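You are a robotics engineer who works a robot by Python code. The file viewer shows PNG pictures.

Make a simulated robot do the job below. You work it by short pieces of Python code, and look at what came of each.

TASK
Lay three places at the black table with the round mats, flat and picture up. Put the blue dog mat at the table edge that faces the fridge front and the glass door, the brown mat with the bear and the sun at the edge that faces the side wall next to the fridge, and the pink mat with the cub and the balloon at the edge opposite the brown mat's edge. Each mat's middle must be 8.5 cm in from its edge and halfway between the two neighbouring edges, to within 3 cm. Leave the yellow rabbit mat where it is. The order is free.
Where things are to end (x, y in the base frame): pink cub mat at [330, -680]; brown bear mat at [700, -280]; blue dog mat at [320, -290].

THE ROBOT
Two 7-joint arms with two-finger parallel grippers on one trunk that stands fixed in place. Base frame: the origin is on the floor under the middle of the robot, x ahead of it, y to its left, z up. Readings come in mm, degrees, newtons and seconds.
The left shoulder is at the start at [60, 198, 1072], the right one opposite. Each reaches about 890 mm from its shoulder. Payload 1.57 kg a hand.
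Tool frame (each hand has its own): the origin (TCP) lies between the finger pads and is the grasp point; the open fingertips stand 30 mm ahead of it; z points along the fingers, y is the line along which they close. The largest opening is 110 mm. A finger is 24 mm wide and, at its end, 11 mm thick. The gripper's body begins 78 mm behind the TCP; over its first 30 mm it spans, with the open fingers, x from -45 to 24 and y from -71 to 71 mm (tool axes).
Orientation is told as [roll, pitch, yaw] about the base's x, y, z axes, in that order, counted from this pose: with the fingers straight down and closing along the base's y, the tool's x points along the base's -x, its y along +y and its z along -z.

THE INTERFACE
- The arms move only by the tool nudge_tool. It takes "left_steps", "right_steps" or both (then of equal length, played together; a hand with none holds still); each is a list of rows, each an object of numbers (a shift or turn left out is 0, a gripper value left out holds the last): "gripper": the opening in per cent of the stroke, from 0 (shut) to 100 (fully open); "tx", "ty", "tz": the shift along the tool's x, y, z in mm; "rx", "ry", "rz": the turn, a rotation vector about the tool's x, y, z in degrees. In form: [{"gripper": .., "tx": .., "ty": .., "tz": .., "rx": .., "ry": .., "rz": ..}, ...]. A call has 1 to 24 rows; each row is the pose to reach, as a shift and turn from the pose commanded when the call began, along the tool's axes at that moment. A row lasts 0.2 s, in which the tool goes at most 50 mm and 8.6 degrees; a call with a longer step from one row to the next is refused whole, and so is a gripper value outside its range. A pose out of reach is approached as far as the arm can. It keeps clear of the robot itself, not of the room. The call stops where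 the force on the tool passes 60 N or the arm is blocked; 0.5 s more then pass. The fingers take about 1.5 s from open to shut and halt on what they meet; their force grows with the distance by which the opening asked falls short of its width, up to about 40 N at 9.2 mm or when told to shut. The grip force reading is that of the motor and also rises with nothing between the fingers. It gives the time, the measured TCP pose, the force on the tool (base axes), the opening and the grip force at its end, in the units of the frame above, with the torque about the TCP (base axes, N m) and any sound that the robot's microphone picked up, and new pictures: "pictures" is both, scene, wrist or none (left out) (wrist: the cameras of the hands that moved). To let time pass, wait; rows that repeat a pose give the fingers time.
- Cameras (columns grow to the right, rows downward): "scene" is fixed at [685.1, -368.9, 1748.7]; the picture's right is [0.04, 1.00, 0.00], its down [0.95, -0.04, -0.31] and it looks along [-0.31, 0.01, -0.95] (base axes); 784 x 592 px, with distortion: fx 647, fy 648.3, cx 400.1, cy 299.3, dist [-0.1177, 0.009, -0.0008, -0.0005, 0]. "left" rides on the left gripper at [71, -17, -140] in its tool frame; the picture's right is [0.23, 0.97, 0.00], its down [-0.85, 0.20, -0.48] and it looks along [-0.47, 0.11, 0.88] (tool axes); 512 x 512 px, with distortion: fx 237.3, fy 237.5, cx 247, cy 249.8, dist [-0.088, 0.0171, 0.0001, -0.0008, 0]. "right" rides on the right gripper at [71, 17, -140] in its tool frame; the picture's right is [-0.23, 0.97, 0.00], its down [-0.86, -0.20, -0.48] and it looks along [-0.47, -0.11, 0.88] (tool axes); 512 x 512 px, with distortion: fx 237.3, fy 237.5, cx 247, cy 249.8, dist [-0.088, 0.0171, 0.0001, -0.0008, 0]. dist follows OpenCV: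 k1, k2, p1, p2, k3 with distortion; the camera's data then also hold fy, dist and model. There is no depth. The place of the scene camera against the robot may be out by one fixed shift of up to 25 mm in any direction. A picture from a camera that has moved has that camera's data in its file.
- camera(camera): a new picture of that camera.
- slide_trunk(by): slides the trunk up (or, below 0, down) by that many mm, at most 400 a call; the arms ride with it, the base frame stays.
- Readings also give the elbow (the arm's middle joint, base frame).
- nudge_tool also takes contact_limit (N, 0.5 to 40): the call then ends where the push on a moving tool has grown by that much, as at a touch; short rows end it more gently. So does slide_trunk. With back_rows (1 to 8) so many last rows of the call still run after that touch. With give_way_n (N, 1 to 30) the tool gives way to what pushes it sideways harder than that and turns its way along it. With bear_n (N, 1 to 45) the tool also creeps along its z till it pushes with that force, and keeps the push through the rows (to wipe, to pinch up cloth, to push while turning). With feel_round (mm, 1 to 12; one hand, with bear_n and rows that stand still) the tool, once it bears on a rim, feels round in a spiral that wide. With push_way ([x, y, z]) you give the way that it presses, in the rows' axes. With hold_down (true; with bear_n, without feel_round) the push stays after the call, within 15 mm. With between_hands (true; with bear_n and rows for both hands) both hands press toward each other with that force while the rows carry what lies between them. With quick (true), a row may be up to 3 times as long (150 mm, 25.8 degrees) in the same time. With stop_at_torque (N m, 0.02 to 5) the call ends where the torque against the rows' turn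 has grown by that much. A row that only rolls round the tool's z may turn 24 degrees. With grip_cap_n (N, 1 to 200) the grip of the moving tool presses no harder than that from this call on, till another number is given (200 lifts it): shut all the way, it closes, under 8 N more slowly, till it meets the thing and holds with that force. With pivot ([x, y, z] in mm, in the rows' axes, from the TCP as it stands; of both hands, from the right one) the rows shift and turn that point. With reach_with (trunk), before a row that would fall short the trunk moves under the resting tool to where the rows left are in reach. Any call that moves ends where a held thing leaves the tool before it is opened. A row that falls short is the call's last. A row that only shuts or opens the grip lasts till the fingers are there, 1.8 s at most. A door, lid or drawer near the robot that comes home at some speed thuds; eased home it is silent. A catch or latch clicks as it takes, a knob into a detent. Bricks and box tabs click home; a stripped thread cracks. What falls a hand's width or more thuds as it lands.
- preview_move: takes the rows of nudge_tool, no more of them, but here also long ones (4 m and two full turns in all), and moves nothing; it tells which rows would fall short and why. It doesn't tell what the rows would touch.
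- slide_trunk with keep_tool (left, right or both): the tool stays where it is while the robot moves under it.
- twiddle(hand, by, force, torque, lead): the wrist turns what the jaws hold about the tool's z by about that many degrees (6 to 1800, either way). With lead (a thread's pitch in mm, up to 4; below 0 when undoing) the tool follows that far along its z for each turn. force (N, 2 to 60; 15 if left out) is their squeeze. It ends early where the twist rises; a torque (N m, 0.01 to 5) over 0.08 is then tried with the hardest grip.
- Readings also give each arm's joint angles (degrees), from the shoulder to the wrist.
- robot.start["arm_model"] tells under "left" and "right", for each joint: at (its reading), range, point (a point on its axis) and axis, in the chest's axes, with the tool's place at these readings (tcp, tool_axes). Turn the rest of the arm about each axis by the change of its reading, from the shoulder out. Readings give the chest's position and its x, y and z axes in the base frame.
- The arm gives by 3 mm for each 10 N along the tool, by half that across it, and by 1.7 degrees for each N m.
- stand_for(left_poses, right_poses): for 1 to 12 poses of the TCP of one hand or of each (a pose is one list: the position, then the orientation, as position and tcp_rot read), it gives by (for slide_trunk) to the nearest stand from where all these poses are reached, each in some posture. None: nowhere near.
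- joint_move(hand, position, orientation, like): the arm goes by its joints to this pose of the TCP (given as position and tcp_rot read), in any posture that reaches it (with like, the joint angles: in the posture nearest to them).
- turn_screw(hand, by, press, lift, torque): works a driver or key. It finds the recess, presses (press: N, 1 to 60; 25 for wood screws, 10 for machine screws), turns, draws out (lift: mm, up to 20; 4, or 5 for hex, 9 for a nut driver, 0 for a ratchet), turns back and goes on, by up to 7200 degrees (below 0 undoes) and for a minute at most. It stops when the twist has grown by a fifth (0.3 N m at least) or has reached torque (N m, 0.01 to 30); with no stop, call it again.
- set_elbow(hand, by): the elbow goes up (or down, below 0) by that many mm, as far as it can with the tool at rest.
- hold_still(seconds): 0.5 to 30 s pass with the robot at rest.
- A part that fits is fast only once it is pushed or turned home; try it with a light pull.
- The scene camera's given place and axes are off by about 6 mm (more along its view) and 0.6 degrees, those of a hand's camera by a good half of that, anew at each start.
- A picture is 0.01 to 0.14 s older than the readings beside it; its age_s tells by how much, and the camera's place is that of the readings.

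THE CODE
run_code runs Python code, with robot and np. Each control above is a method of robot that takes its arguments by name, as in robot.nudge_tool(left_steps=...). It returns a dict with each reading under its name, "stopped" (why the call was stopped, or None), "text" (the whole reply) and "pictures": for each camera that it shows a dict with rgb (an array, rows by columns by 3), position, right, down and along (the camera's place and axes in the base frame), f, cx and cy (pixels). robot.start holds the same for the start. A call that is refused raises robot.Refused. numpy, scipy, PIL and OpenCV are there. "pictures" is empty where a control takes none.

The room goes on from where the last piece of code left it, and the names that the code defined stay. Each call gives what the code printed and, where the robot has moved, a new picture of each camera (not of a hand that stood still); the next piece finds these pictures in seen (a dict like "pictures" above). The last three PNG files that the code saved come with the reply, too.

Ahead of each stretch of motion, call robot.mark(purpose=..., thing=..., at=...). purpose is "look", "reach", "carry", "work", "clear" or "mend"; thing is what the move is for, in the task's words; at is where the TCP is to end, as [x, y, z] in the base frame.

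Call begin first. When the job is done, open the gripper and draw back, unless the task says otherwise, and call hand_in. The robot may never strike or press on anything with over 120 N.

Request:
begin()

```text
The code runs in /workdir/runs/start0.
clock: 0.0
left_position: [391.2, -29.0, 1035.1]
left_tcp_rot: [-0.2, 0.0, 0.1]
left_wrist_force: [0.2, 0.6, 0.5]
left_ft_torque: [0.0, -0.05, -0.04]
left_grip_width: 110.0
left_gripper_force: 0.0
left_joint angles: [-60.9, 21.3, -24.1, 104.9, -7.7, 67.9, 41.1]
left_elbow: [146.4, 179.7, 1371.2]
right_position: [186.7, -577.7, 954.4]
right_tcp_rot: [0.1, 0.0, 0.0]
right_wrist_force: [0.2, -0.6, 0.3]
right_ft_torque: [0.03, -0.03, 0.02]
right_grip_width: 110.4
right_gripper_force: 0.2
right_joint angles: [60.6, -5.7, -7.0, 112.4, -10.0, 55.0, -63.2]
right_elbow: [59.3, -308.7, 1361.7]
trunk travel left (down, up): [-520.0, 70.0]
chest position: [0.2, -1.2, 1072.7]
chest axes: [[1.0, -0.0002, -0.0007], [0.0002, 1.0, 0.0013], [0.0007, -0.0013, 1.0]]
at 0 s; pictures: scene, right, left
```

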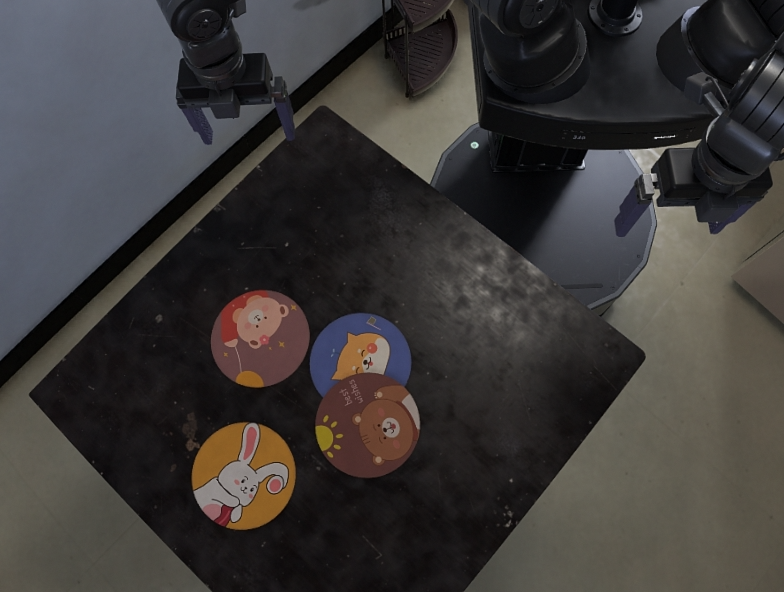

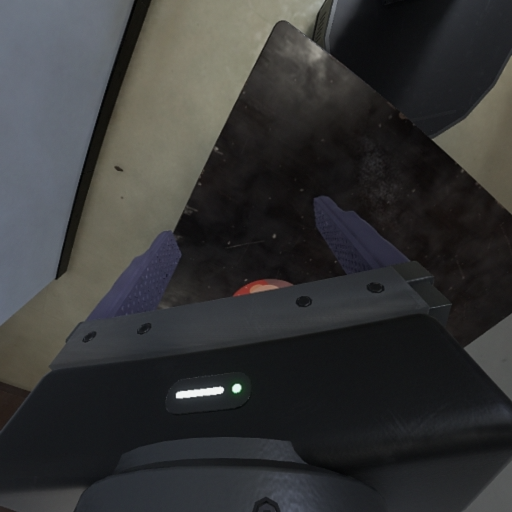

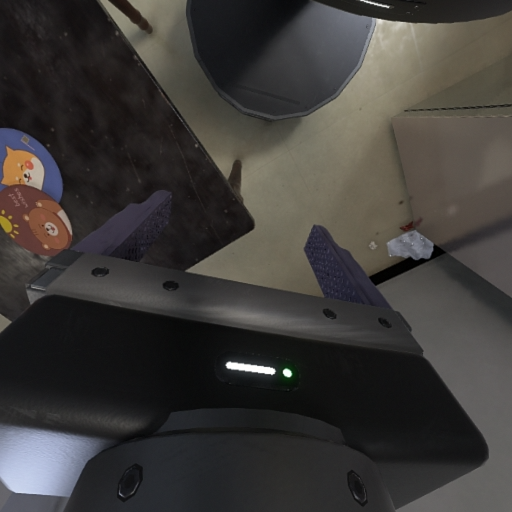

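```python
import cv2, json
from PIL import Image
S=robot.start
print(S.keys())
for k,p in S['pictures'].items():
    print(k,{a:b for a,b in p.items() if a!='rgb'})
print(S['arm_model'])
for k in ['scene','left','right']:
    im=S['pictures'][k]['rgb']
    Image.fromarray(im).resize((im.shape[1]*2,im.shape[0]*2),Image.LANCZOS).save(f'{k}0.png')
```

```text
dict_keys(['stopped', 'text', 'clock', 'left_position', 'left_tcp_rot', 'left_wrist_force', 'left_ft_torque', 'left_grip_width', 'left_gripper_force', 'left_joint angles', 'left_elbow', 'right_position', 'right_tcp_rot', 'right_wrist_force', 'right_ft_torque', 'right_grip_width', 'right_gripper_force', 'right_joint angles', 'right_elbow', 'trunk travel left (down, up)', 'chest position', 'chest axes', 'pictures', 'arm_model'])
scene {'position': array([ 685.1, -368.9, 1748.7]), 'right': array([0.037 , 0.9993, 0.    ]), 'down': array([ 0.9507, -0.0352, -0.3083]), 'along': array([-0.308 ,  0.0114, -0.9513]), 'f': 647.0, 'cx': 400.1, 'cy': 299.3, 'fy': 648.3, 'dist': array([-0.1177,  0.009 , -0.0008, -0.0005,  0.    ]), 'model': 'radial', 'age_s': 0.109}
right {'position': array([ 114.4, -561.1, 1093. ]), 'right': array([0.2285, 0.9735, 0.0023]), 'down': array([ 0.8543, -0.2016,  0.4791]), 'along': array([ 0.4669, -0.1076, -0.8778]), 'f': 237.3, 'cx': 247.0, 'cy': 249.8, 'fy': 237.5, 'dist': array([-0.088 ,  0.0171,  0.0001, -0.0008,  0.    ]), 'model': 'radial', 'age_s': 0.036}
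left {'position': array([ 318.1,  -44.9, 1174.6]), 'right': array([-2.271e-01,  9.739e-01, -3.000e-04]), 'down': array([0.856 , 0.1997, 0.4768]), 'along': array([ 0.4644,  0.1081, -0.879 ]), 'f': 237.3, 'cx': 247.0, 'cy': 249.8, 'fy': 237.5, 'dist': array([-0.088 ,  0.0171,  0.0001, -0.0008,  0.    ]), 'model': 'radial', 'age_s': 0.021}
{'left': {'at': [-60.92, 21.34, -24.1, 104.94, -7.72, 67.94, 41.1], 'range': [[-129.0, 129.0], [-84.0, 118.0], [-147.0, 147.0], [2.0, 147.0], [-164.0, 164.0], [-81.0, 81.0], [-172.0, 172.0]], 'point': [[59.4, 144.6, -150.5], [59.3, 199.8, 0.0], [75.6, 201.8, 91.0], [141.3, 183.9, 298.7], [229.5, 113.5, 291.8], [388.7, -25.5, 206.7], [388.7, -25.7, 136.7]], 'axis': [[-0.0006, 0.3441, 0.939], [0.8741, 0.4563, -0.1666], [-0.1762, -0.0219, -0.9841], [0.613, 0.7798, -0.1271], [-0.6988, 0.6101, 0.3735], [0.6569, 0.754, -0.0025], [-0.0001, 0.0034, 1.0]], 'slides': [False, False, False, False, False, False, False], 'tcp': [388.7, -26.3, -36.3], 'tool_axes': [[-1.0, -0.0006, -0.0001], [-0.0006, 1.0, -0.0034], [0.0001, -0.0034, -1.0]]}, 'right': {'at': [60.57, -5.72, -7.0, 112.38, -10.01, 55.02, -63.22], 'range': [[-129.0, 129.0], [-84.0, 118.0], [-147.0, 147.0], [2.0, 147.0], [-164.0, 164.0], [-81.0, 81.0], [-172.0, 172.0]], 'point': [[59.4, -142.3, -150.1], [59.3, -197.1, 0.5], [54.7, -221.0, 89.7], [57.7, -309.1, 289.7], [100.9, -408.6, 257.5], [185.1, -575.4, 127.3], [185.1, -575.5, 57.3]], 'axis': [[0.0006, 0.3417, -0.9398], [0.8708, 0.4618, 0.1685], [-0.0496, -0.2585, 0.9648], [0.9239, 0.355, 0.1426], [0.3697, -0.7323, -0.5719], [0.8927, 0.4506, 0.0], [0.0008, -0.0015, -1.0]], 'slides': [False, False, False, False, False, False, False], 'tcp': [185.3, -575.8, -115.7], 'tool_axes': [[-1.0, -0.0001, -0.0008], [-0.0001, 1.0, -0.0015], [0.0008, -0.0015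, -1.0]]}}
at 0 s; pictures: scene0.png, left0.png, right0.png
```

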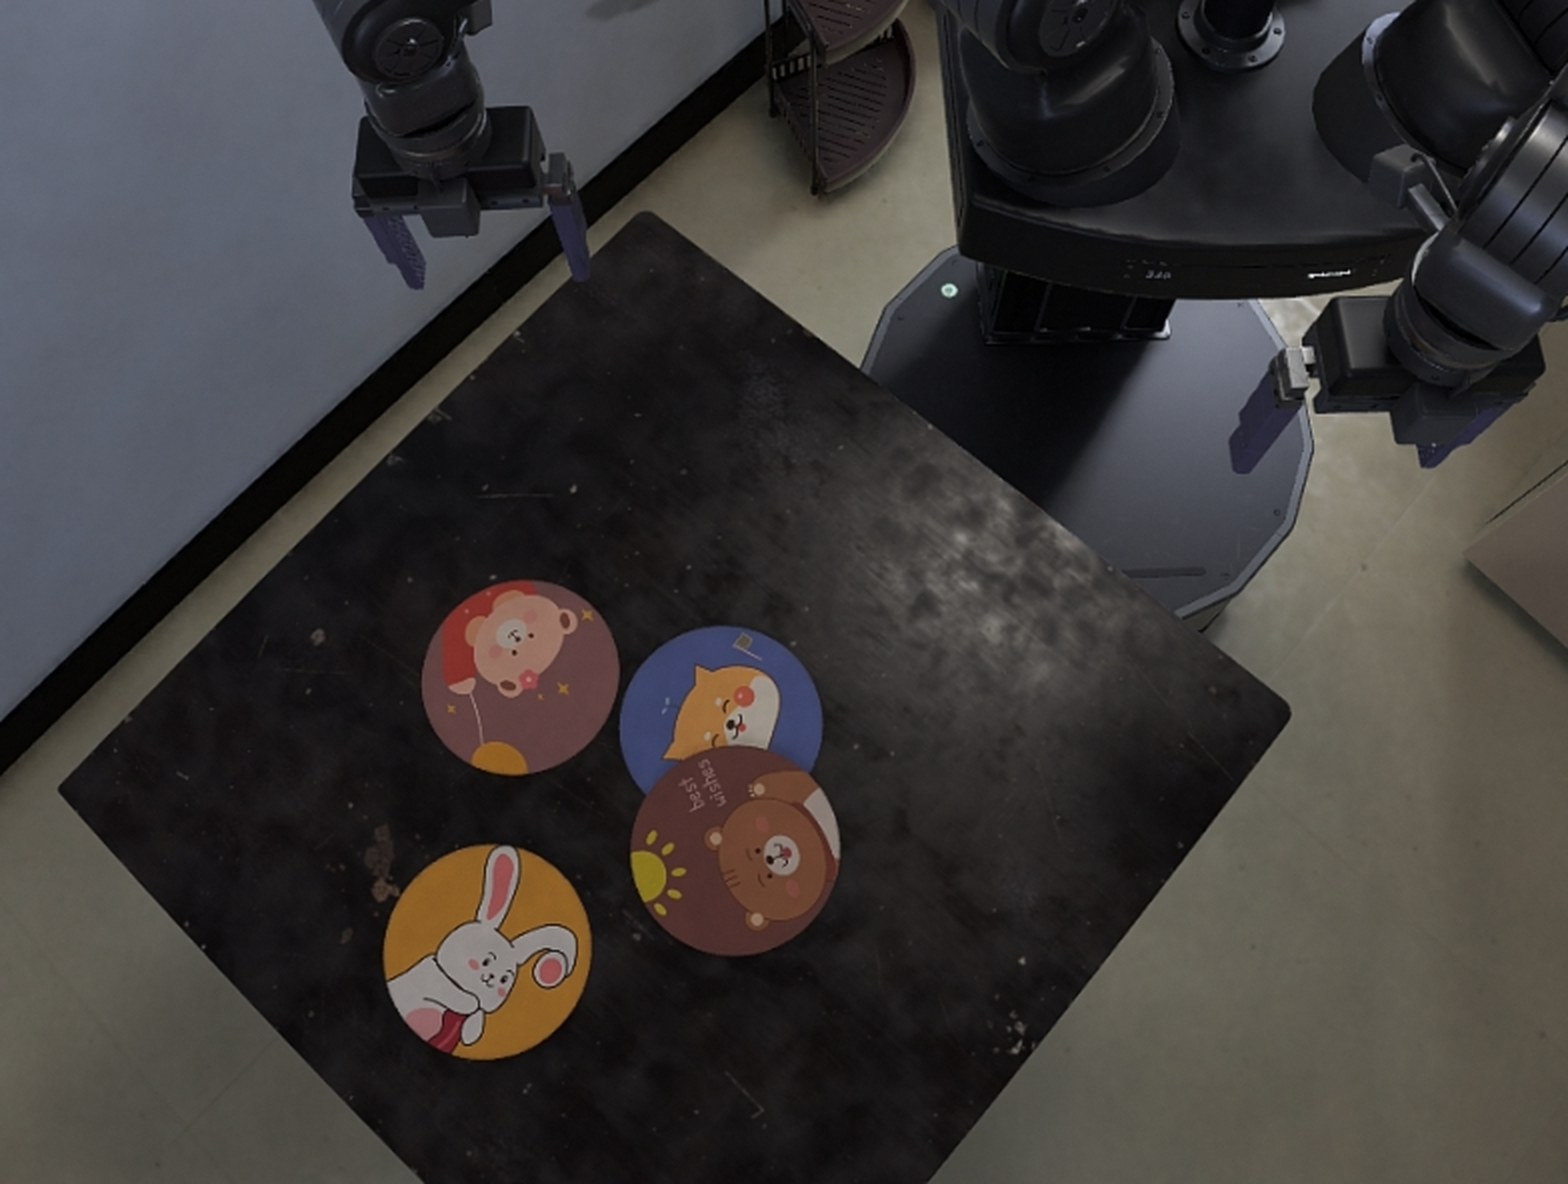

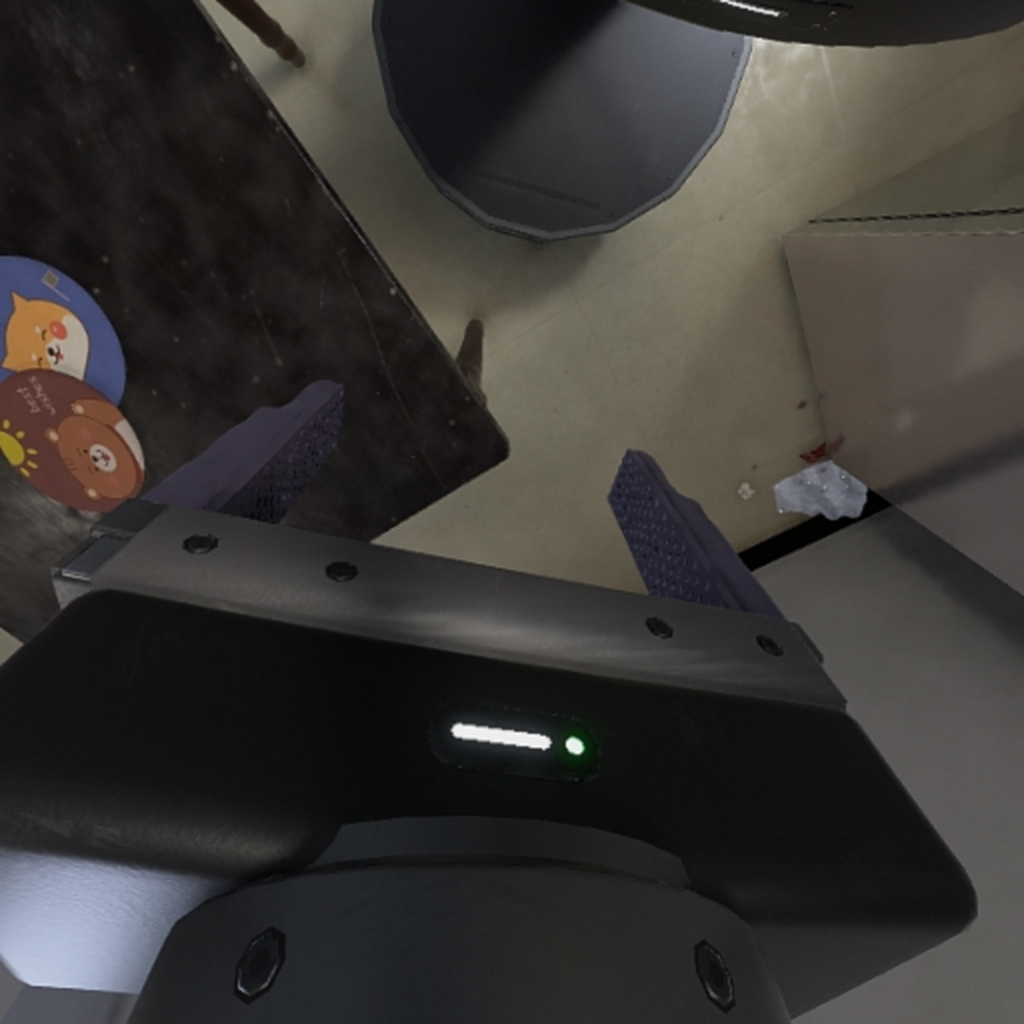

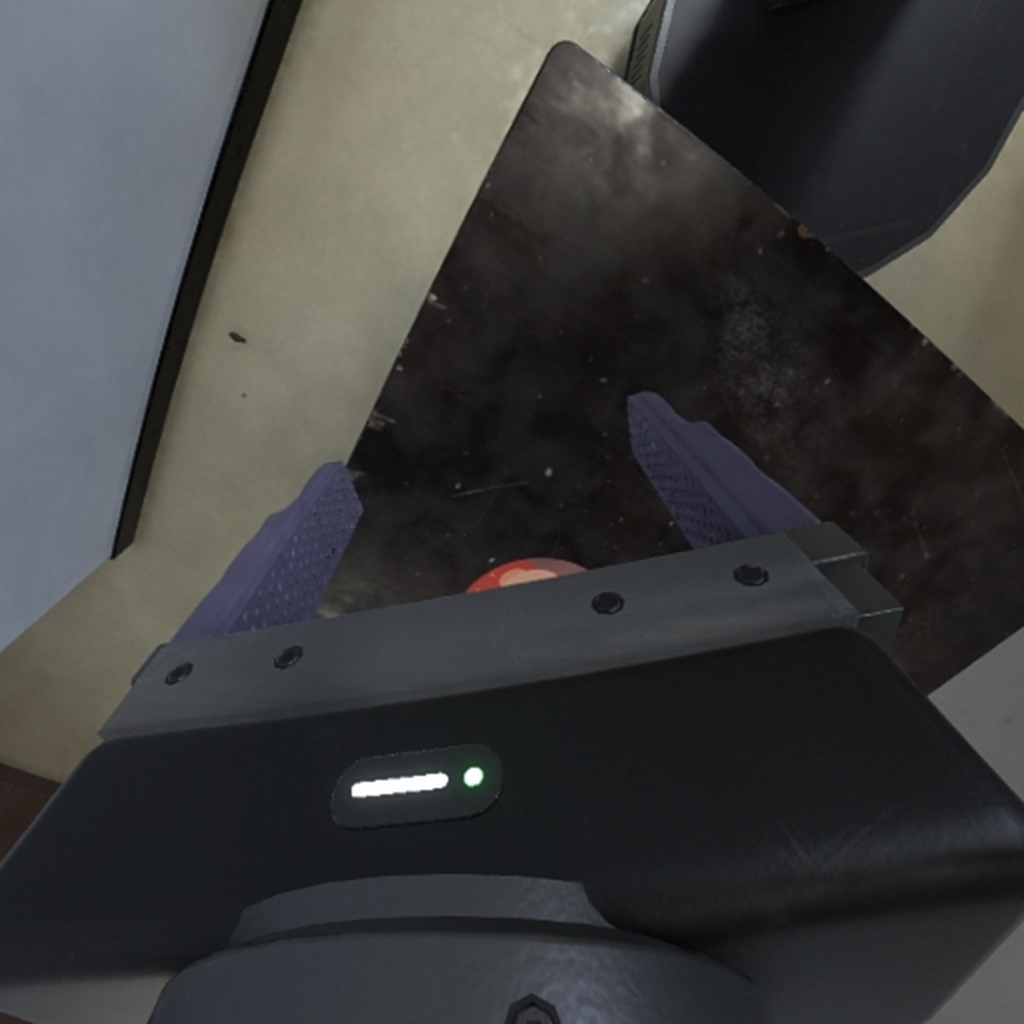

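```python
def ray(p,uv):
    K=np.array([[p['f'],0,p['cx']],[0,p['fy'],p['cy']],[0,0,1]])
    n=cv2.undistortPointsIter(np.array(uv,float).reshape(-1,1,2),K,np.array(p['dist']),None,None,(3,100,1e-9)).reshape(-1,2)
    d=n[:,:1]*p['right']+n[:,1:]*p['down']+p['along']
    return d/np.linalg.norm(d,axis=1)[:,None]
def onz(p,uv,z):
    d=ray(p,uv); t=(z-p['position'][2])/d[:,2]
    return p['position']+d*t[:,None]
def proj(p,X):
    X=np.array(X,float).reshape(-1,3)-p['position']
    c=np.stack([X@p['right'],X@p['down'],X@p['along']],1)
    K=np.array([[p['f'],0,p['cx']],[0,p['fy'],p['cy']],[0,0,1]])
    return cv2.projectPoints(c,np.zeros(3),np.zeros(3),K,np.array(p['dist']))[0].reshape(-1,2)
def tri(obs):
    A=np.zeros((3,3));b=np.zeros(3)
    for p,uv in obs:
        d=ray(p,uv)[0];M=np.eye(3)-np.outer(d,d);A+=M;b+=M@p['position']
    X=np.linalg.solve(A,b)
    return X,[np.linalg.norm(np.cross(X-p['position'],ray(p,uv)[0])) for p,uv in obs]
P0=S['pictures'];sc,L,R=P0['scene'],P0['left'],P0['right']
h=lambda u,v:((u+.5)/2-.5,(v+.5)/2-.5)
np.set_printoptions(precision=1,suppress=True)
for n,o in dict(top=[(sc,h(645,212)),(R,h(563,42))],rc=[(sc,h(1290,710)),(L,h(510,450))],speck=[(sc,h(573,489)),(R,h(548,471))],dog=[(sc,h(733,724)),(L,h(52,351))],bear=[(sc,h(775,855)),(L,h(96,458))],cheek=[(sc,h(743,696)),(L,h(58,330))]).items():
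    print(n,*tri(o))
im=sc['rgb']
Image.fromarray(im[270:550,170:450]).resize((1400,1400),Image.BICUBIC).save('c.png')
```

```text
top [  16.4 -491.4  777.1] [np.float64(13.219968598268068), np.float64(13.219968598268208)]
rc [475.2  11.4 785.5] [np.float64(7.187449666445128), np.float64(7.187449666445146)]
speck [ 268.5 -548.1  771.5] [np.float64(7.97762144006592), np.float64(7.977621440065817)]
dog [ 471.  -411.   772.8] [np.float64(3.4576302849639218), np.float64(3.457630284963806)]
bear [ 570.7 -382.8  774.9] [np.float64(1.5054590163963444), np.float64(1.5054590163966148)]
cheek [ 450.1 -402.3  773.2] [np.float64(4.4068035963722085), np.float64(4.406803596372311)]
at 0 s; pictures: c.png
```

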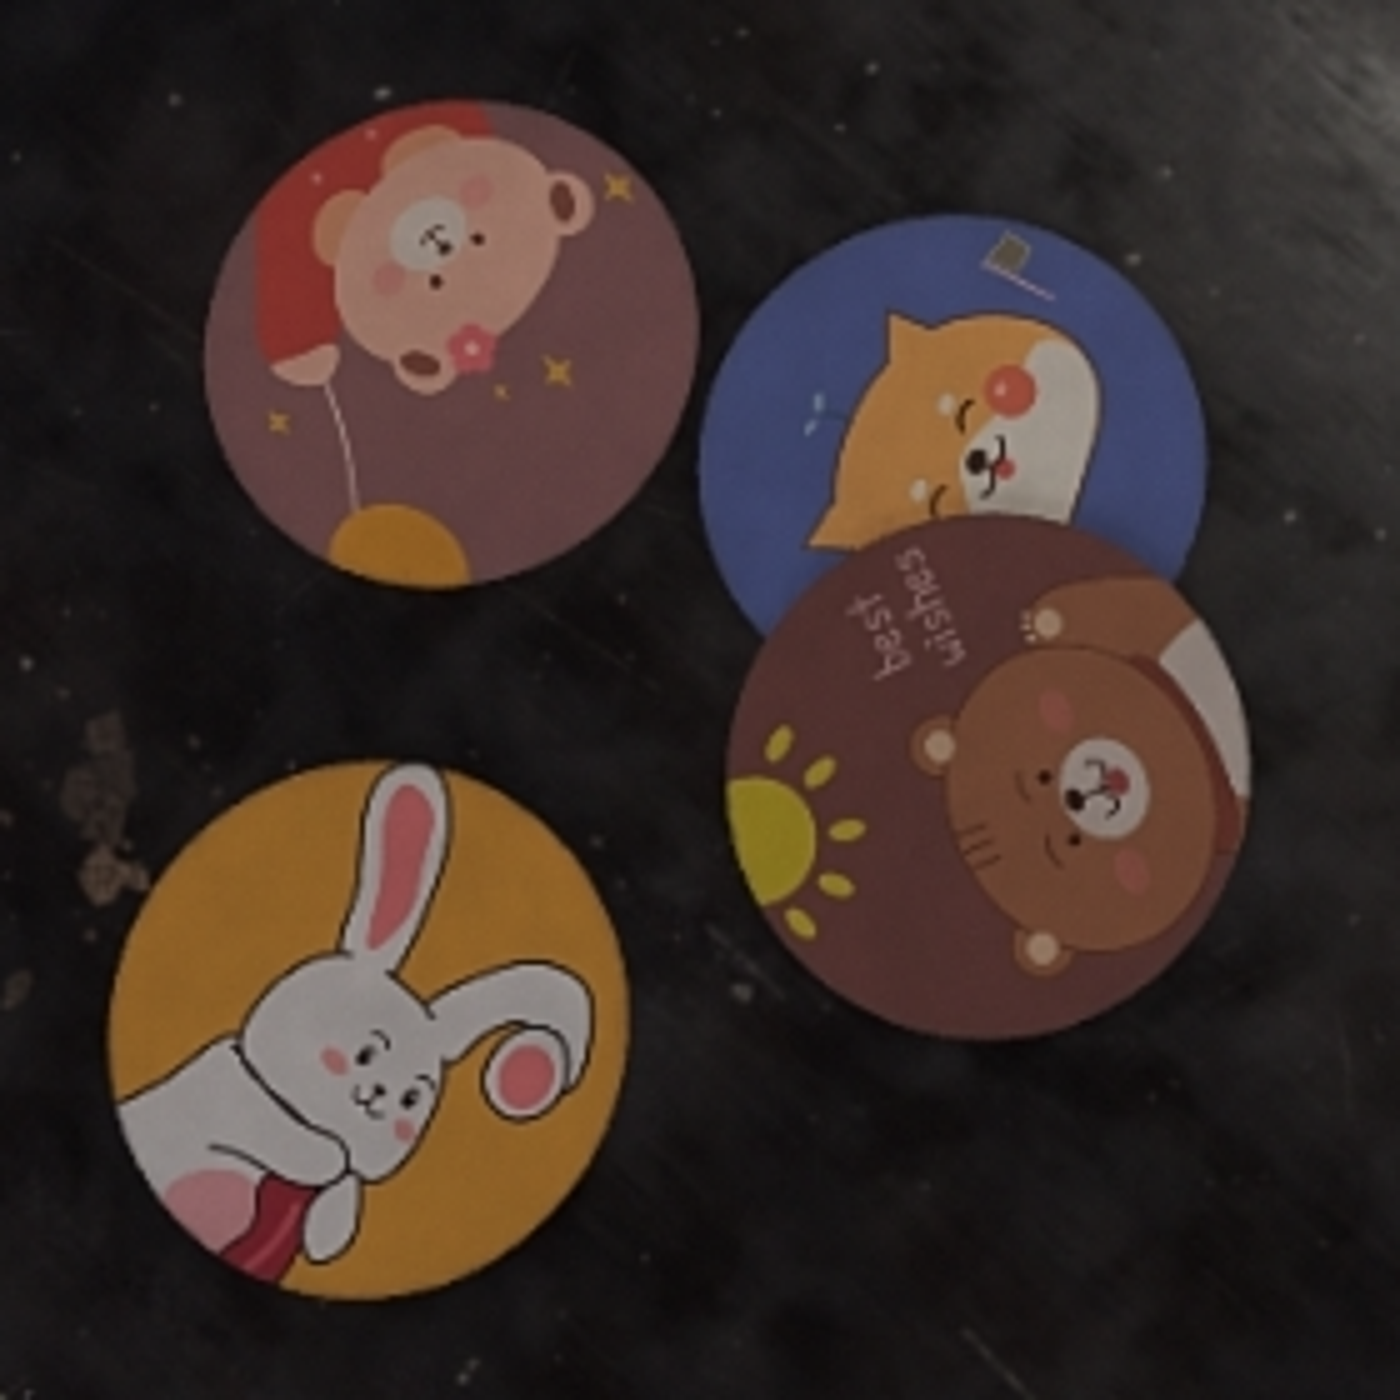

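```python
from scipy.optimize import least_squares
from scipy.spatial.transform import Rotation as Rot
def adj(p,x):
    q=dict(p);r=Rot.from_rotvec(np.radians(x[3:6]))
    q['position']=p['position']+x[:3]
    for k in['right','down','along']:q[k]=r.apply(p[k])
    return q
def top(p,z,x0=-50,x1=1050,y0=-1050,y1=100,s=1.0,gam=0.6):
    xs=np.arange(x0,x1,1/s);ys=np.arange(y0,y1,1/s)
    X,Y=np.meshgrid(xs,ys,indexing='ij')
    W=np.stack([X.ravel(),Y.ravel(),np.full(X.size,z)],1)
    uv=proj(p,W).astype(np.float32)
    c=(W-p['position']);ok=(c@p['along'])/np.linalg.norm(c,axis=1)>0.45
    uv[~ok]=-10
    uv=uv.reshape(*X.shape,2)
    o=cv2.remap(p['rgb'],uv[...,0],uv[...,1],cv2.INTER_CUBIC)
    return (255*(o/255.)**gam).astype(np.uint8)
for k in P0: Image.fromarray(top(P0[k],770)).save(f't_{k}.png')
```

```text
at 0 s; pictures: t_scene.png, t_right.png, t_left.png
```

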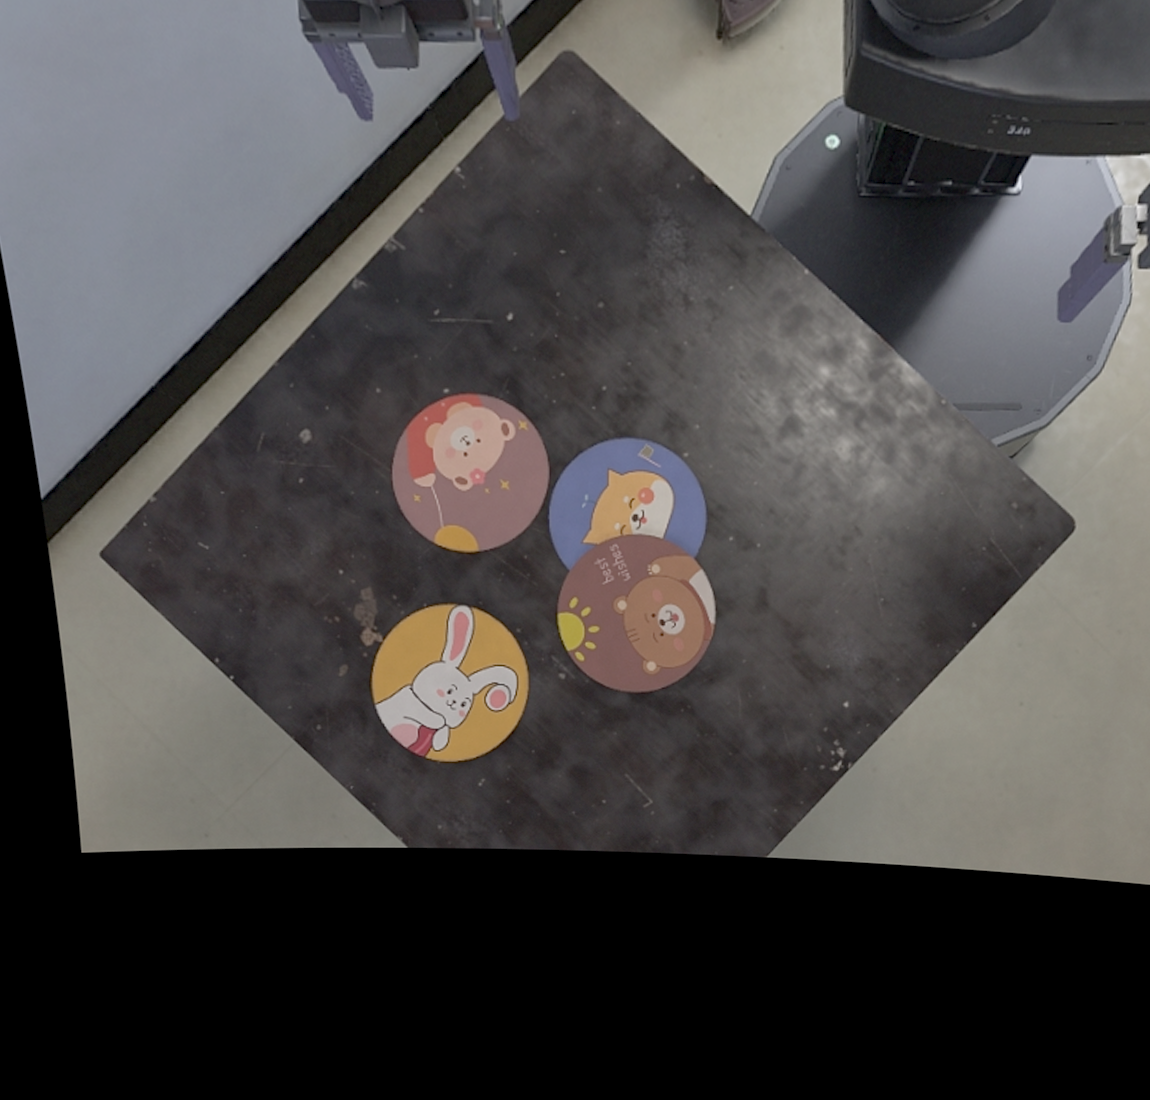

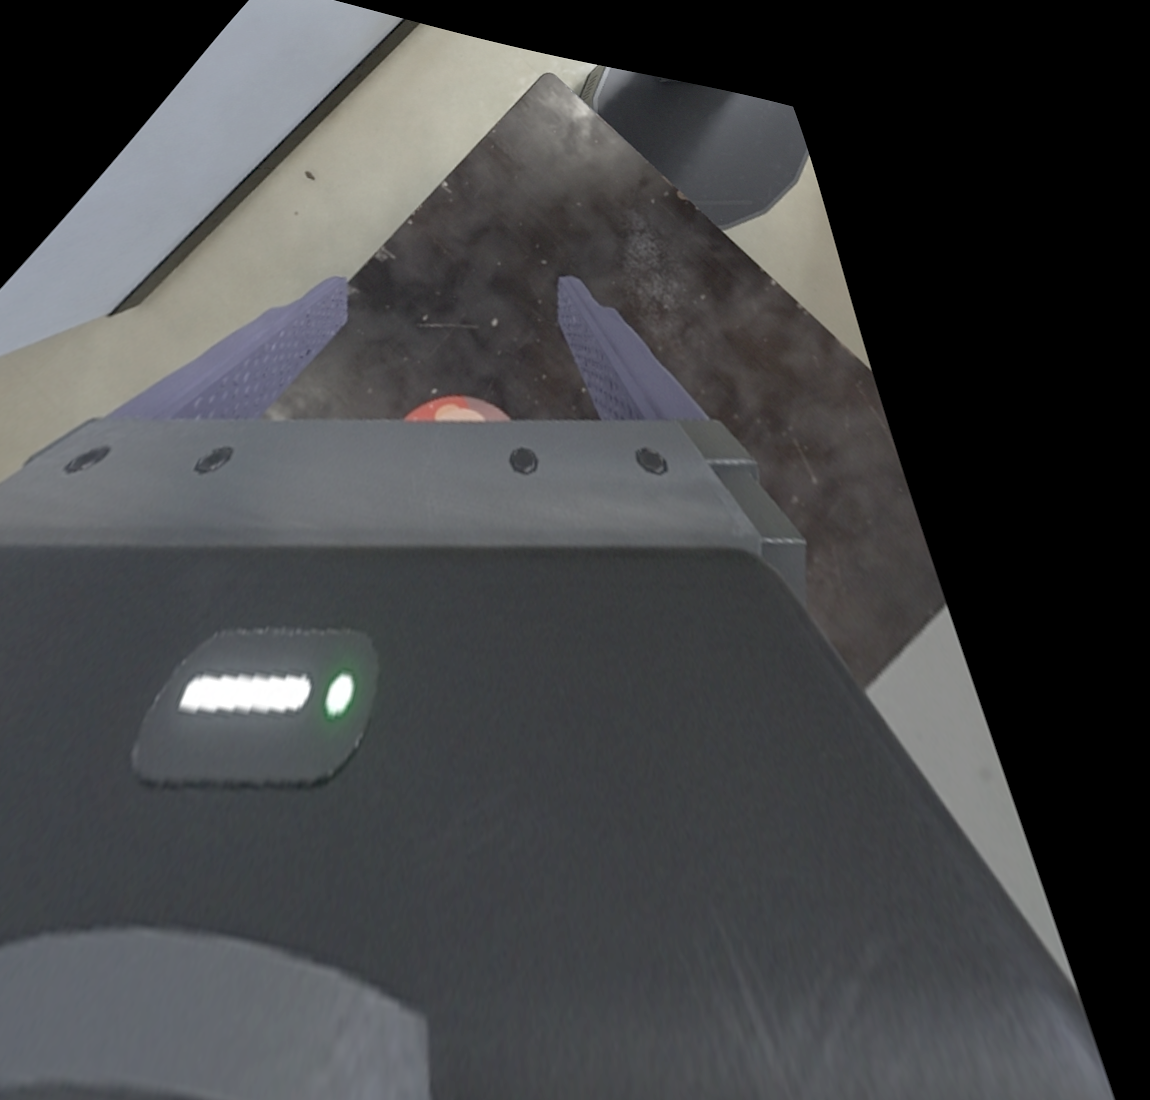

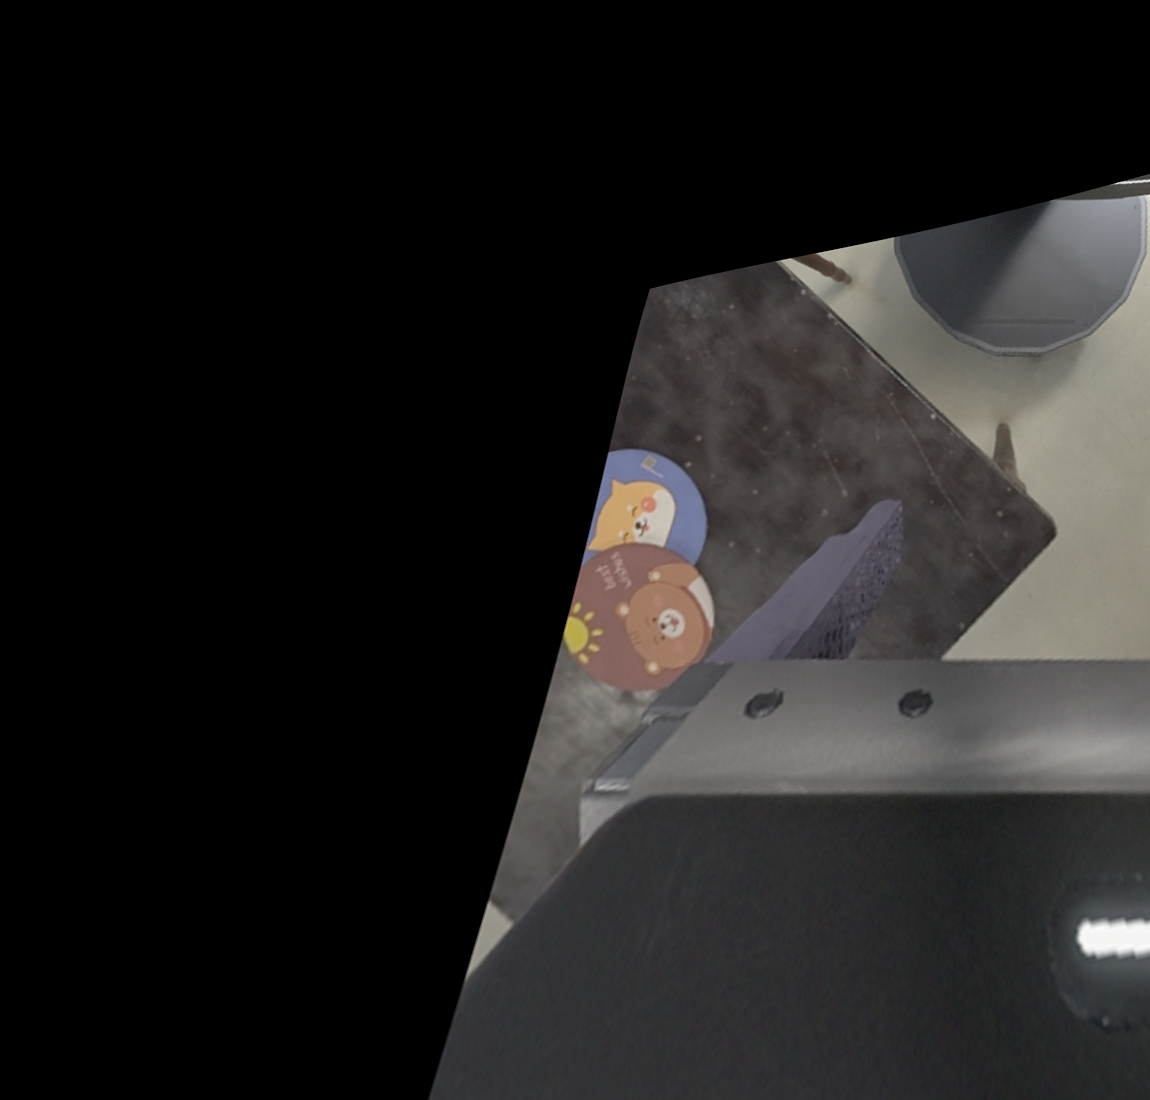

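```python
def t2uv(p,c,r,z=770): return proj(p,[r-50,c-1050,z])[0]
cR=[((568,50),(549,73)),((510,316),(494,322)),((438,313),(425,317)),((446,390),(434,391)),((459,174),(446,187)),((708,178),(682,195)),((805,271),(773,283)),((559,252),(542,262))]
cL=[((1075,523),(1056,531)),((635,518),(638,525)),((645,495),(648,504)),((661,623),(662,627)),((621,604),(623,609)),((650,666),(653,667)),((654,569),(654,576)),((686,454),(689,464)),((973,625),(962,626)),((696,427),(699,438)),((945,403),(933,416))]
uR=[(t2uv(sc,*a),t2uv(R,*b)) for a,b in cR];uL=[(t2uv(sc,*a),t2uv(L,*b)) for a,b in cL]
def res(x):
    z=x[0];s=adj(sc,x[1:7]);r=adj(R,x[7:13]);l=adj(L,x[13:19]);o=[]
    for a,b in uR:o+=list((onz(s,a,z)-onz(r,b,z))[0,:2]/1.5)
    for i,(a,b) in enumerate(uL):
        zz=z+(x[19] if i in(1,2) else x[20] if i in (3,4,5,6) else 0)
        o+=list((onz(s,a,zz)-onz(l,b,zz))[0,:2]/1.5)
    o+=list(x[1:4]/15)+list(x[4:7]/.5)+list(x[7:10]/3)+list(x[10:13]/.3)+list(x[13:16]/3)+list(x[16:19]/.3)+[(x[19]-3)/5,(x[20]-5)/5]
    return np.array(o)
f=least_squares(res,np.r_[770,np.zeros(20)]);print(f.x,f.fun)
print(np.sqrt(np.diag(np.linalg.inv(f.jac.T@f.jac))))
ZT=f.x[0];XS=f.x[1:7]
t=top(adj(sc,XS),ZT).copy()
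for g in[(330,-680),(700,-280),(320,-290)]:cv2.circle(t,(g[1]+1050,g[0]+50),80,(0,255,0),1)
Image.fromarray(t).save('t.png')
```

```text
[749.1   9.4  -3.4 -16.3  -0.7  -0.4  -0.1  -0.6   0.1  -0.4  -0.1   0.1
   0.1   0.2   0.    1.   -0.1  -0.2  -0.1   2.9   4.8] [-0.3  0.8 -0.1  0.1  0.9  0.7 -0.  -0.7  0.5  0.4 -0.6 -0.2 -0.4 -0.1
  0.  -0.9 -0.6  0.4  0.5  0.3 -0.1 -0.1 -0.  -0.1 -0.2  0.5  0.6 -1.1
 -0.4  0.8 -0.3 -0.   0.1 -0.9  0.1 -0.4  0.3  0.6  0.6 -0.2 -1.1 -1.4
 -0.8 -0.2 -0.2  0.  -0.1 -0.4  0.2  0.5  0.1  0.   0.3 -0.2 -0.6 -0.2
 -0.  -0. ]
[4.3 7.4 7.3 5.8 0.3 0.3 0.2 2.6 2.8 2.4 0.2 0.3 0.2 2.5 2.8 2.4 0.2 0.3
 0.2 1.5 1.4]
at 0 s; pictures: t.png
```

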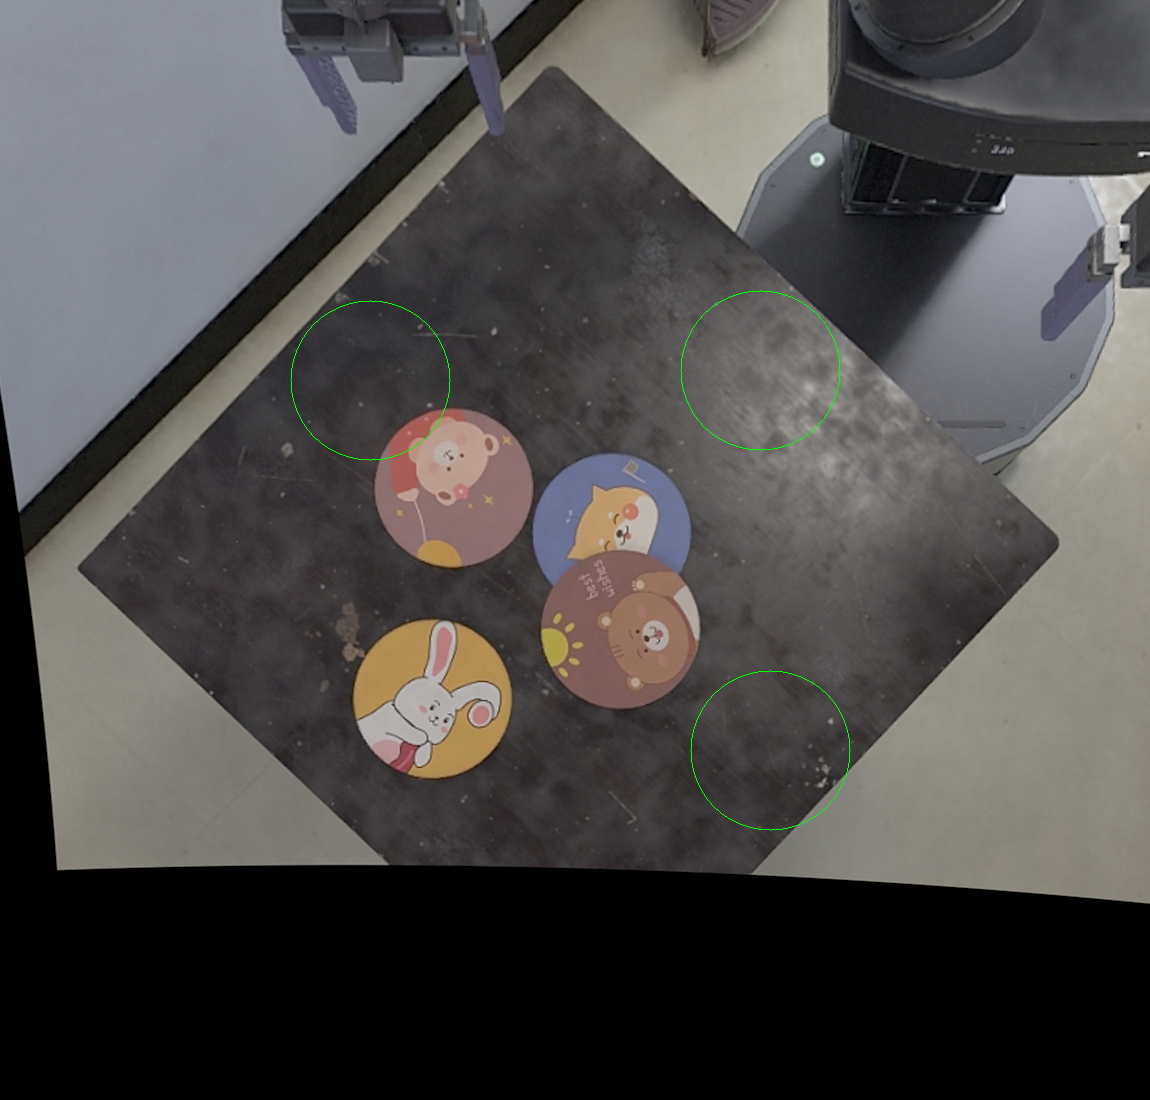

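```python
from scipy.ndimage import map_coordinates, gaussian_filter
def samp(p,W):
    uv=proj(p,W);im=p['rgb'].astype(float)
    return np.stack([map_coordinates(im[...,c],[uv[:,1],uv[:,0]],order=1,cval=np.nan) for c in range(3)],1)
def circ(p,c,z,r0=80,w=9,fix=None,angs=range(0,360,4)):
    pts=[]
    for a in np.radians(list(angs)):
        rs=np.arange(r0-w,r0+w,.25);d=np.array([np.cos(a),np.sin(a)])
        W=np.c_[np.array(c)+rs[:,None]*d,np.full(len(rs),z)]
        v=samp(p,W)
        if np.isnan(v).any():continue
        g=np.linalg.norm(gaussian_filter(v,(4,0),order=(1,0),mode='nearest'),axis=1)
        pts.append(W[g.argmax(),:2])
    pts=np.array(pts)
    f=least_squares(lambda x:np.linalg.norm(pts-x[:2],axis=1)-(fix or x[2]),[*c,r0],loss='cauchy',f_scale=.6)
    return f.x,int((abs(f.fun)<1).sum()),len(pts)
def edge(p,a,b,z,w=12):
    a=np.array(a,float);b=np.array(b,float);d=(b-a)/np.linalg.norm(b-a);n=np.array([-d[1],d[0]]);pts=[]
    for t in np.linspace(.06,.94,60):
        s=np.arange(-w,w,.25);W=np.c_[a+(b-a)*t+s[:,None]*n,np.full(len(s),z)];v=samp(p,W)
        if np.isnan(v).any():continue
        g=np.linalg.norm(gaussian_filter(v,(4,0),order=(1,0),mode='nearest'),axis=1);pts.append(W[g.argmax(),:2])
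    pts=np.array(pts);th=np.arctan2(n[1],n[0])
    f=least_squares(lambda x:pts@[np.cos(x[0]),np.sin(x[0])]-x[1],[th,a@n],loss='cauchy',f_scale=1,x_scale=[.01,1])
    return np.array([np.cos(f.x[0]),np.sin(f.x[0])]),f.x[1]
def table(p,z):
    C=[(10,-497),(494,14),(1002,-466),(518,-977)]
    E=[edge(p,C[i],C[(i+1)%4],z) for i in range(4)]
    K=np.array([np.linalg.solve([E[i-1][0],E[i][0]],[E[i-1][1],E[i][1]]) for i in range(4)])
    T={}
    for n,i in dict(blue=0,brown=1,pink=3).items():
        m=(K[i]+K[(i+1)%4])/2;nn=E[i][0]*np.sign(E[i][0]@(K.mean(0)-m));T[n]=m+85*nn
    return K,T
s1=adj(sc,XS)
M0={}
for n,c in dict(brown=(579,-430),blue=(482,-438),pink=(438,-596),yellow=(649,-618)).items():
    r=circ(s1,c,ZT+3);M0[n]=r[0][:2];print(n,r)
K,T=table(s1,ZT);print(K,np.linalg.norm(K-np.roll(K,1,0),axis=1),T)
w=onz(s1,[h(0,775),h(560,252),h(765,72)],0);print('wall',w, (w[:,:2]-K[0])@np.array([-.688,-.726]))
for t in (0,15,25,30,35):
    print(t,robot.stand_for(right_poses=[[620,-420,782,0,-t,0],[740,-270,782,0,-t,0]])['text'])
print(robot.stand_for(right_poses=[[414,-614,782,0,0,0],[306,-698,782,0,0,0],[460,-420,782,0,0,0],[300,-270,782,0,0,0]])['text'])
```

```text
brown (array([ 578.9, -429.8,   79. ]), 84, 90)
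blue (array([ 483.1, -438.5,   78.7]), 61, 90)
pink (array([ 438.1, -596. ,   78.7]), 88, 90)
yellow (array([ 648.5, -617.2,   78.6]), 87, 90)
[[  10.7 -498. ]
 [ 491.5   14.1]
 [ 999.7 -465.3]
 [ 518.  -974.9]] [696.3 702.5 698.7 701.2] {'blue': array([ 313. , -300.1]), 'brown': array([ 687.3, -287.4]), 'pink': array([ 322.6, -674.5])}
wall [[  362.4 -1522.9    -0. ]
 [ -433.4  -725.5     0. ]
 [ -762.5  -396.3    -0. ]] [502.1 470.6 458.1]
0 by: None
15 by: None
25 by: 0.0
30 by: 0.0
35 by: 0.0
by: 0.0
at 0 s; pictures: scene
```

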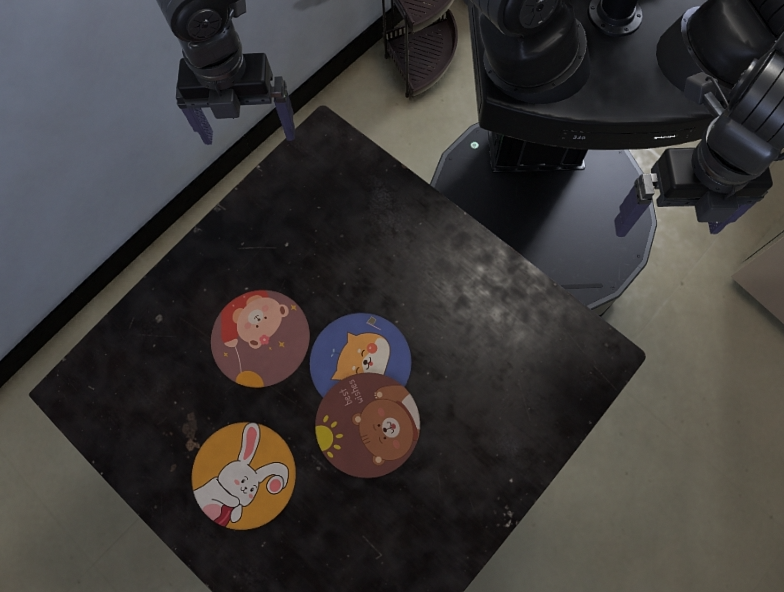

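```python
from scipy.spatial.transform import Slerp
R0=Rot.from_matrix(np.diag([-1.,1,-1]))
def ori(rpy): return Rot.from_euler('xyz',rpy,degrees=True)*R0
cur={'p':np.array(S['right_position']),'R':ori(S['right_tcp_rot']),'g':100}
def upd(r,g=None):
    cur['p']=np.array(r['right_position']);cur['R']=ori(r['right_tcp_rot'])
    if g is not None:cur['g']=g
    print('\n'.join(l for l in r['text'].split('\n') if not l.startswith('left_') and not l.startswith('chest axes')))
def row(p,Rr,g=None):
    t=cur['R'].inv().apply(np.array(p)-cur['p']);v=(cur['R'].inv()*Rr).as_rotvec(degrees=True)
    d=dict(zip(['tx','ty','tz','rx','ry','rz'],map(float,[*t,*v])))
    if g is not None:d['gripper']=float(g)
    return d
def path(ctrl,Rend,n,g=None,ease=True):
    from math import comb
    C=np.array([cur['p'],*ctrl],float);m=len(C)-1;u=np.linspace(0,1,400)
    B=sum(comb(m,i)*(u**i*(1-u)**(m-i))[:,None]*C[i] for i in range(m+1))
    s=np.r_[0,np.cumsum(np.linalg.norm(np.diff(B,axis=0),axis=1))];s/=s[-1]
    sl=Slerp([0,1],Rot.concatenate([cur['R'],Rend]));rows=[]
    for k in range(1,n+1):
        e=.5-.5*np.cos(np.pi*k/n) if ease else k/n
        rows.append(row([np.interp(e,s,B[:,j]) for j in range(3)],sl(min(e,1)),None if g is None else g))
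    return rows
rows=path([(370,-607,900),(416,-612,803)],ori([0,0,0]),12,g=42)
pv=robot.preview_move(right_steps=rows);print(pv['text'])
```

```text
every row is in reach
at 0 s; pictures: scene
```

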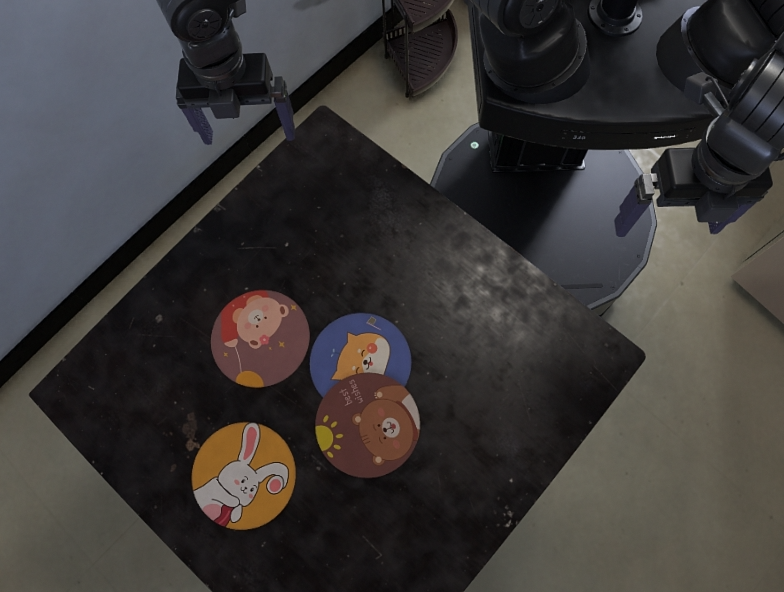

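```python
robot.mark(purpose='reach',thing='pink cub mat',at=[416,-612,783])
r=robot.nudge_tool(right_steps=rows);upd(r,42)
```

```text
clock: 3.0
right_position: [416.1, -610.5, 803.0]
right_tcp_rot: [0.0, 0.0, -0.1]
right_wrist_force: [-0.2, -0.1, 0.3]
right_ft_torque: [-0.02, 0.01, 0.03]
right_grip_width: 45.8
right_gripper_force: 0.1
right_joint angles: [47.1, 36.4, -1.4, 78.6, -16.0, 50.8, -39.5]
right_elbow: [203.5, -422.7, 1231.8]
right joints allow a turn about the tool's z of: [250.0, -150.0]
trunk travel left (down, up): [-520.0, 70.0]
chest position: [2.4, -0.9, 1071.7]
at 3 s; pictures: scene, right
```

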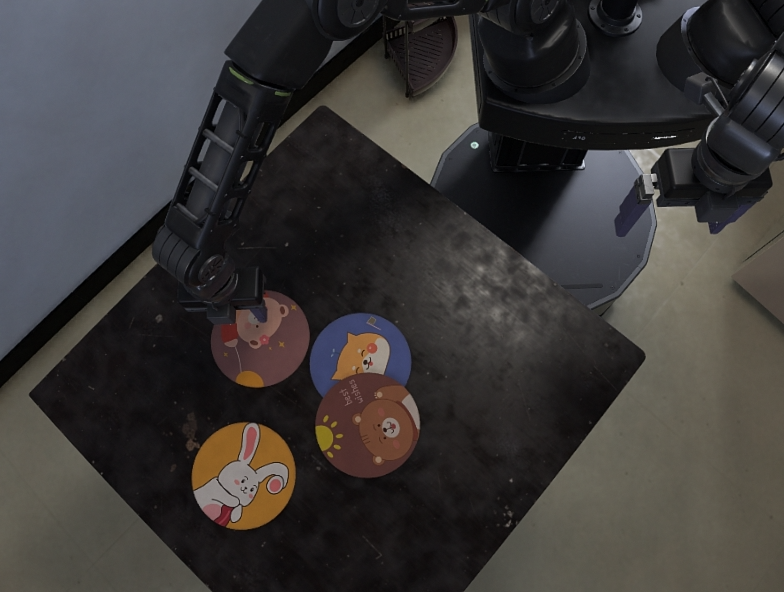

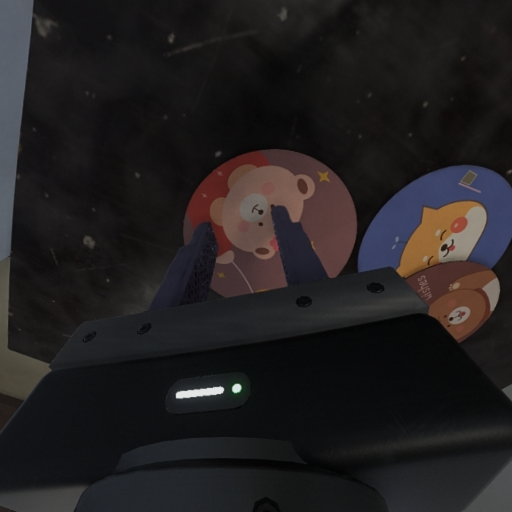

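```python
R1=seen['right']
for z in (749,752,755):
    print(z,circ(R1,M0['pink'],z),circ(R1,M0['blue'],z))
r=robot.nudge_tool(right_steps=[{'tz':z} for z in (5,10,14,16,18,20,22,24,26,28,30)],contact_limit=3);upd(r)
```

```text
749 (array([ 443.1, -594.8,   79.3]), 64, 90) (array([ 487.9, -435.5,   79.4]), 45, 74)
752 (array([ 441.6, -594.9,   78.1]), 61, 90) (array([ 485.5, -438. ,   78. ]), 41, 73)
755 (array([ 440.2, -594.9,   77. ]), 62, 90) (array([ 484.3, -440.1,   77.6]), 34, 71)
clock: 5.5
right_position: [415.4, -611.8, 777.4]
right_tcp_rot: [0.0, -0.1, -0.1]
right_wrist_force: [0.9, -0.9, 1.1]
right_ft_torque: [0.03, 0.0, -0.03]
right_grip_width: 45.8
right_gripper_force: 0.2
right_joint angles: [47.6, 39.2, -1.7, 78.1, -16.0, 48.4, -39.6]
right_elbow: [209.0, -427.8, 1218.3]
right joints allow a turn about the tool's z of: [250.0, -150.0]
trunk travel left (down, up): [-520.0, 70.0]
chest position: [2.4, -0.9, 1071.6]
stopped in row 10 (right hand): the force on the tool changed by as much as was asked; the commanded pose now lies on the row's line, as far along as the tool got
at 5 s; pictures: scene, right
```

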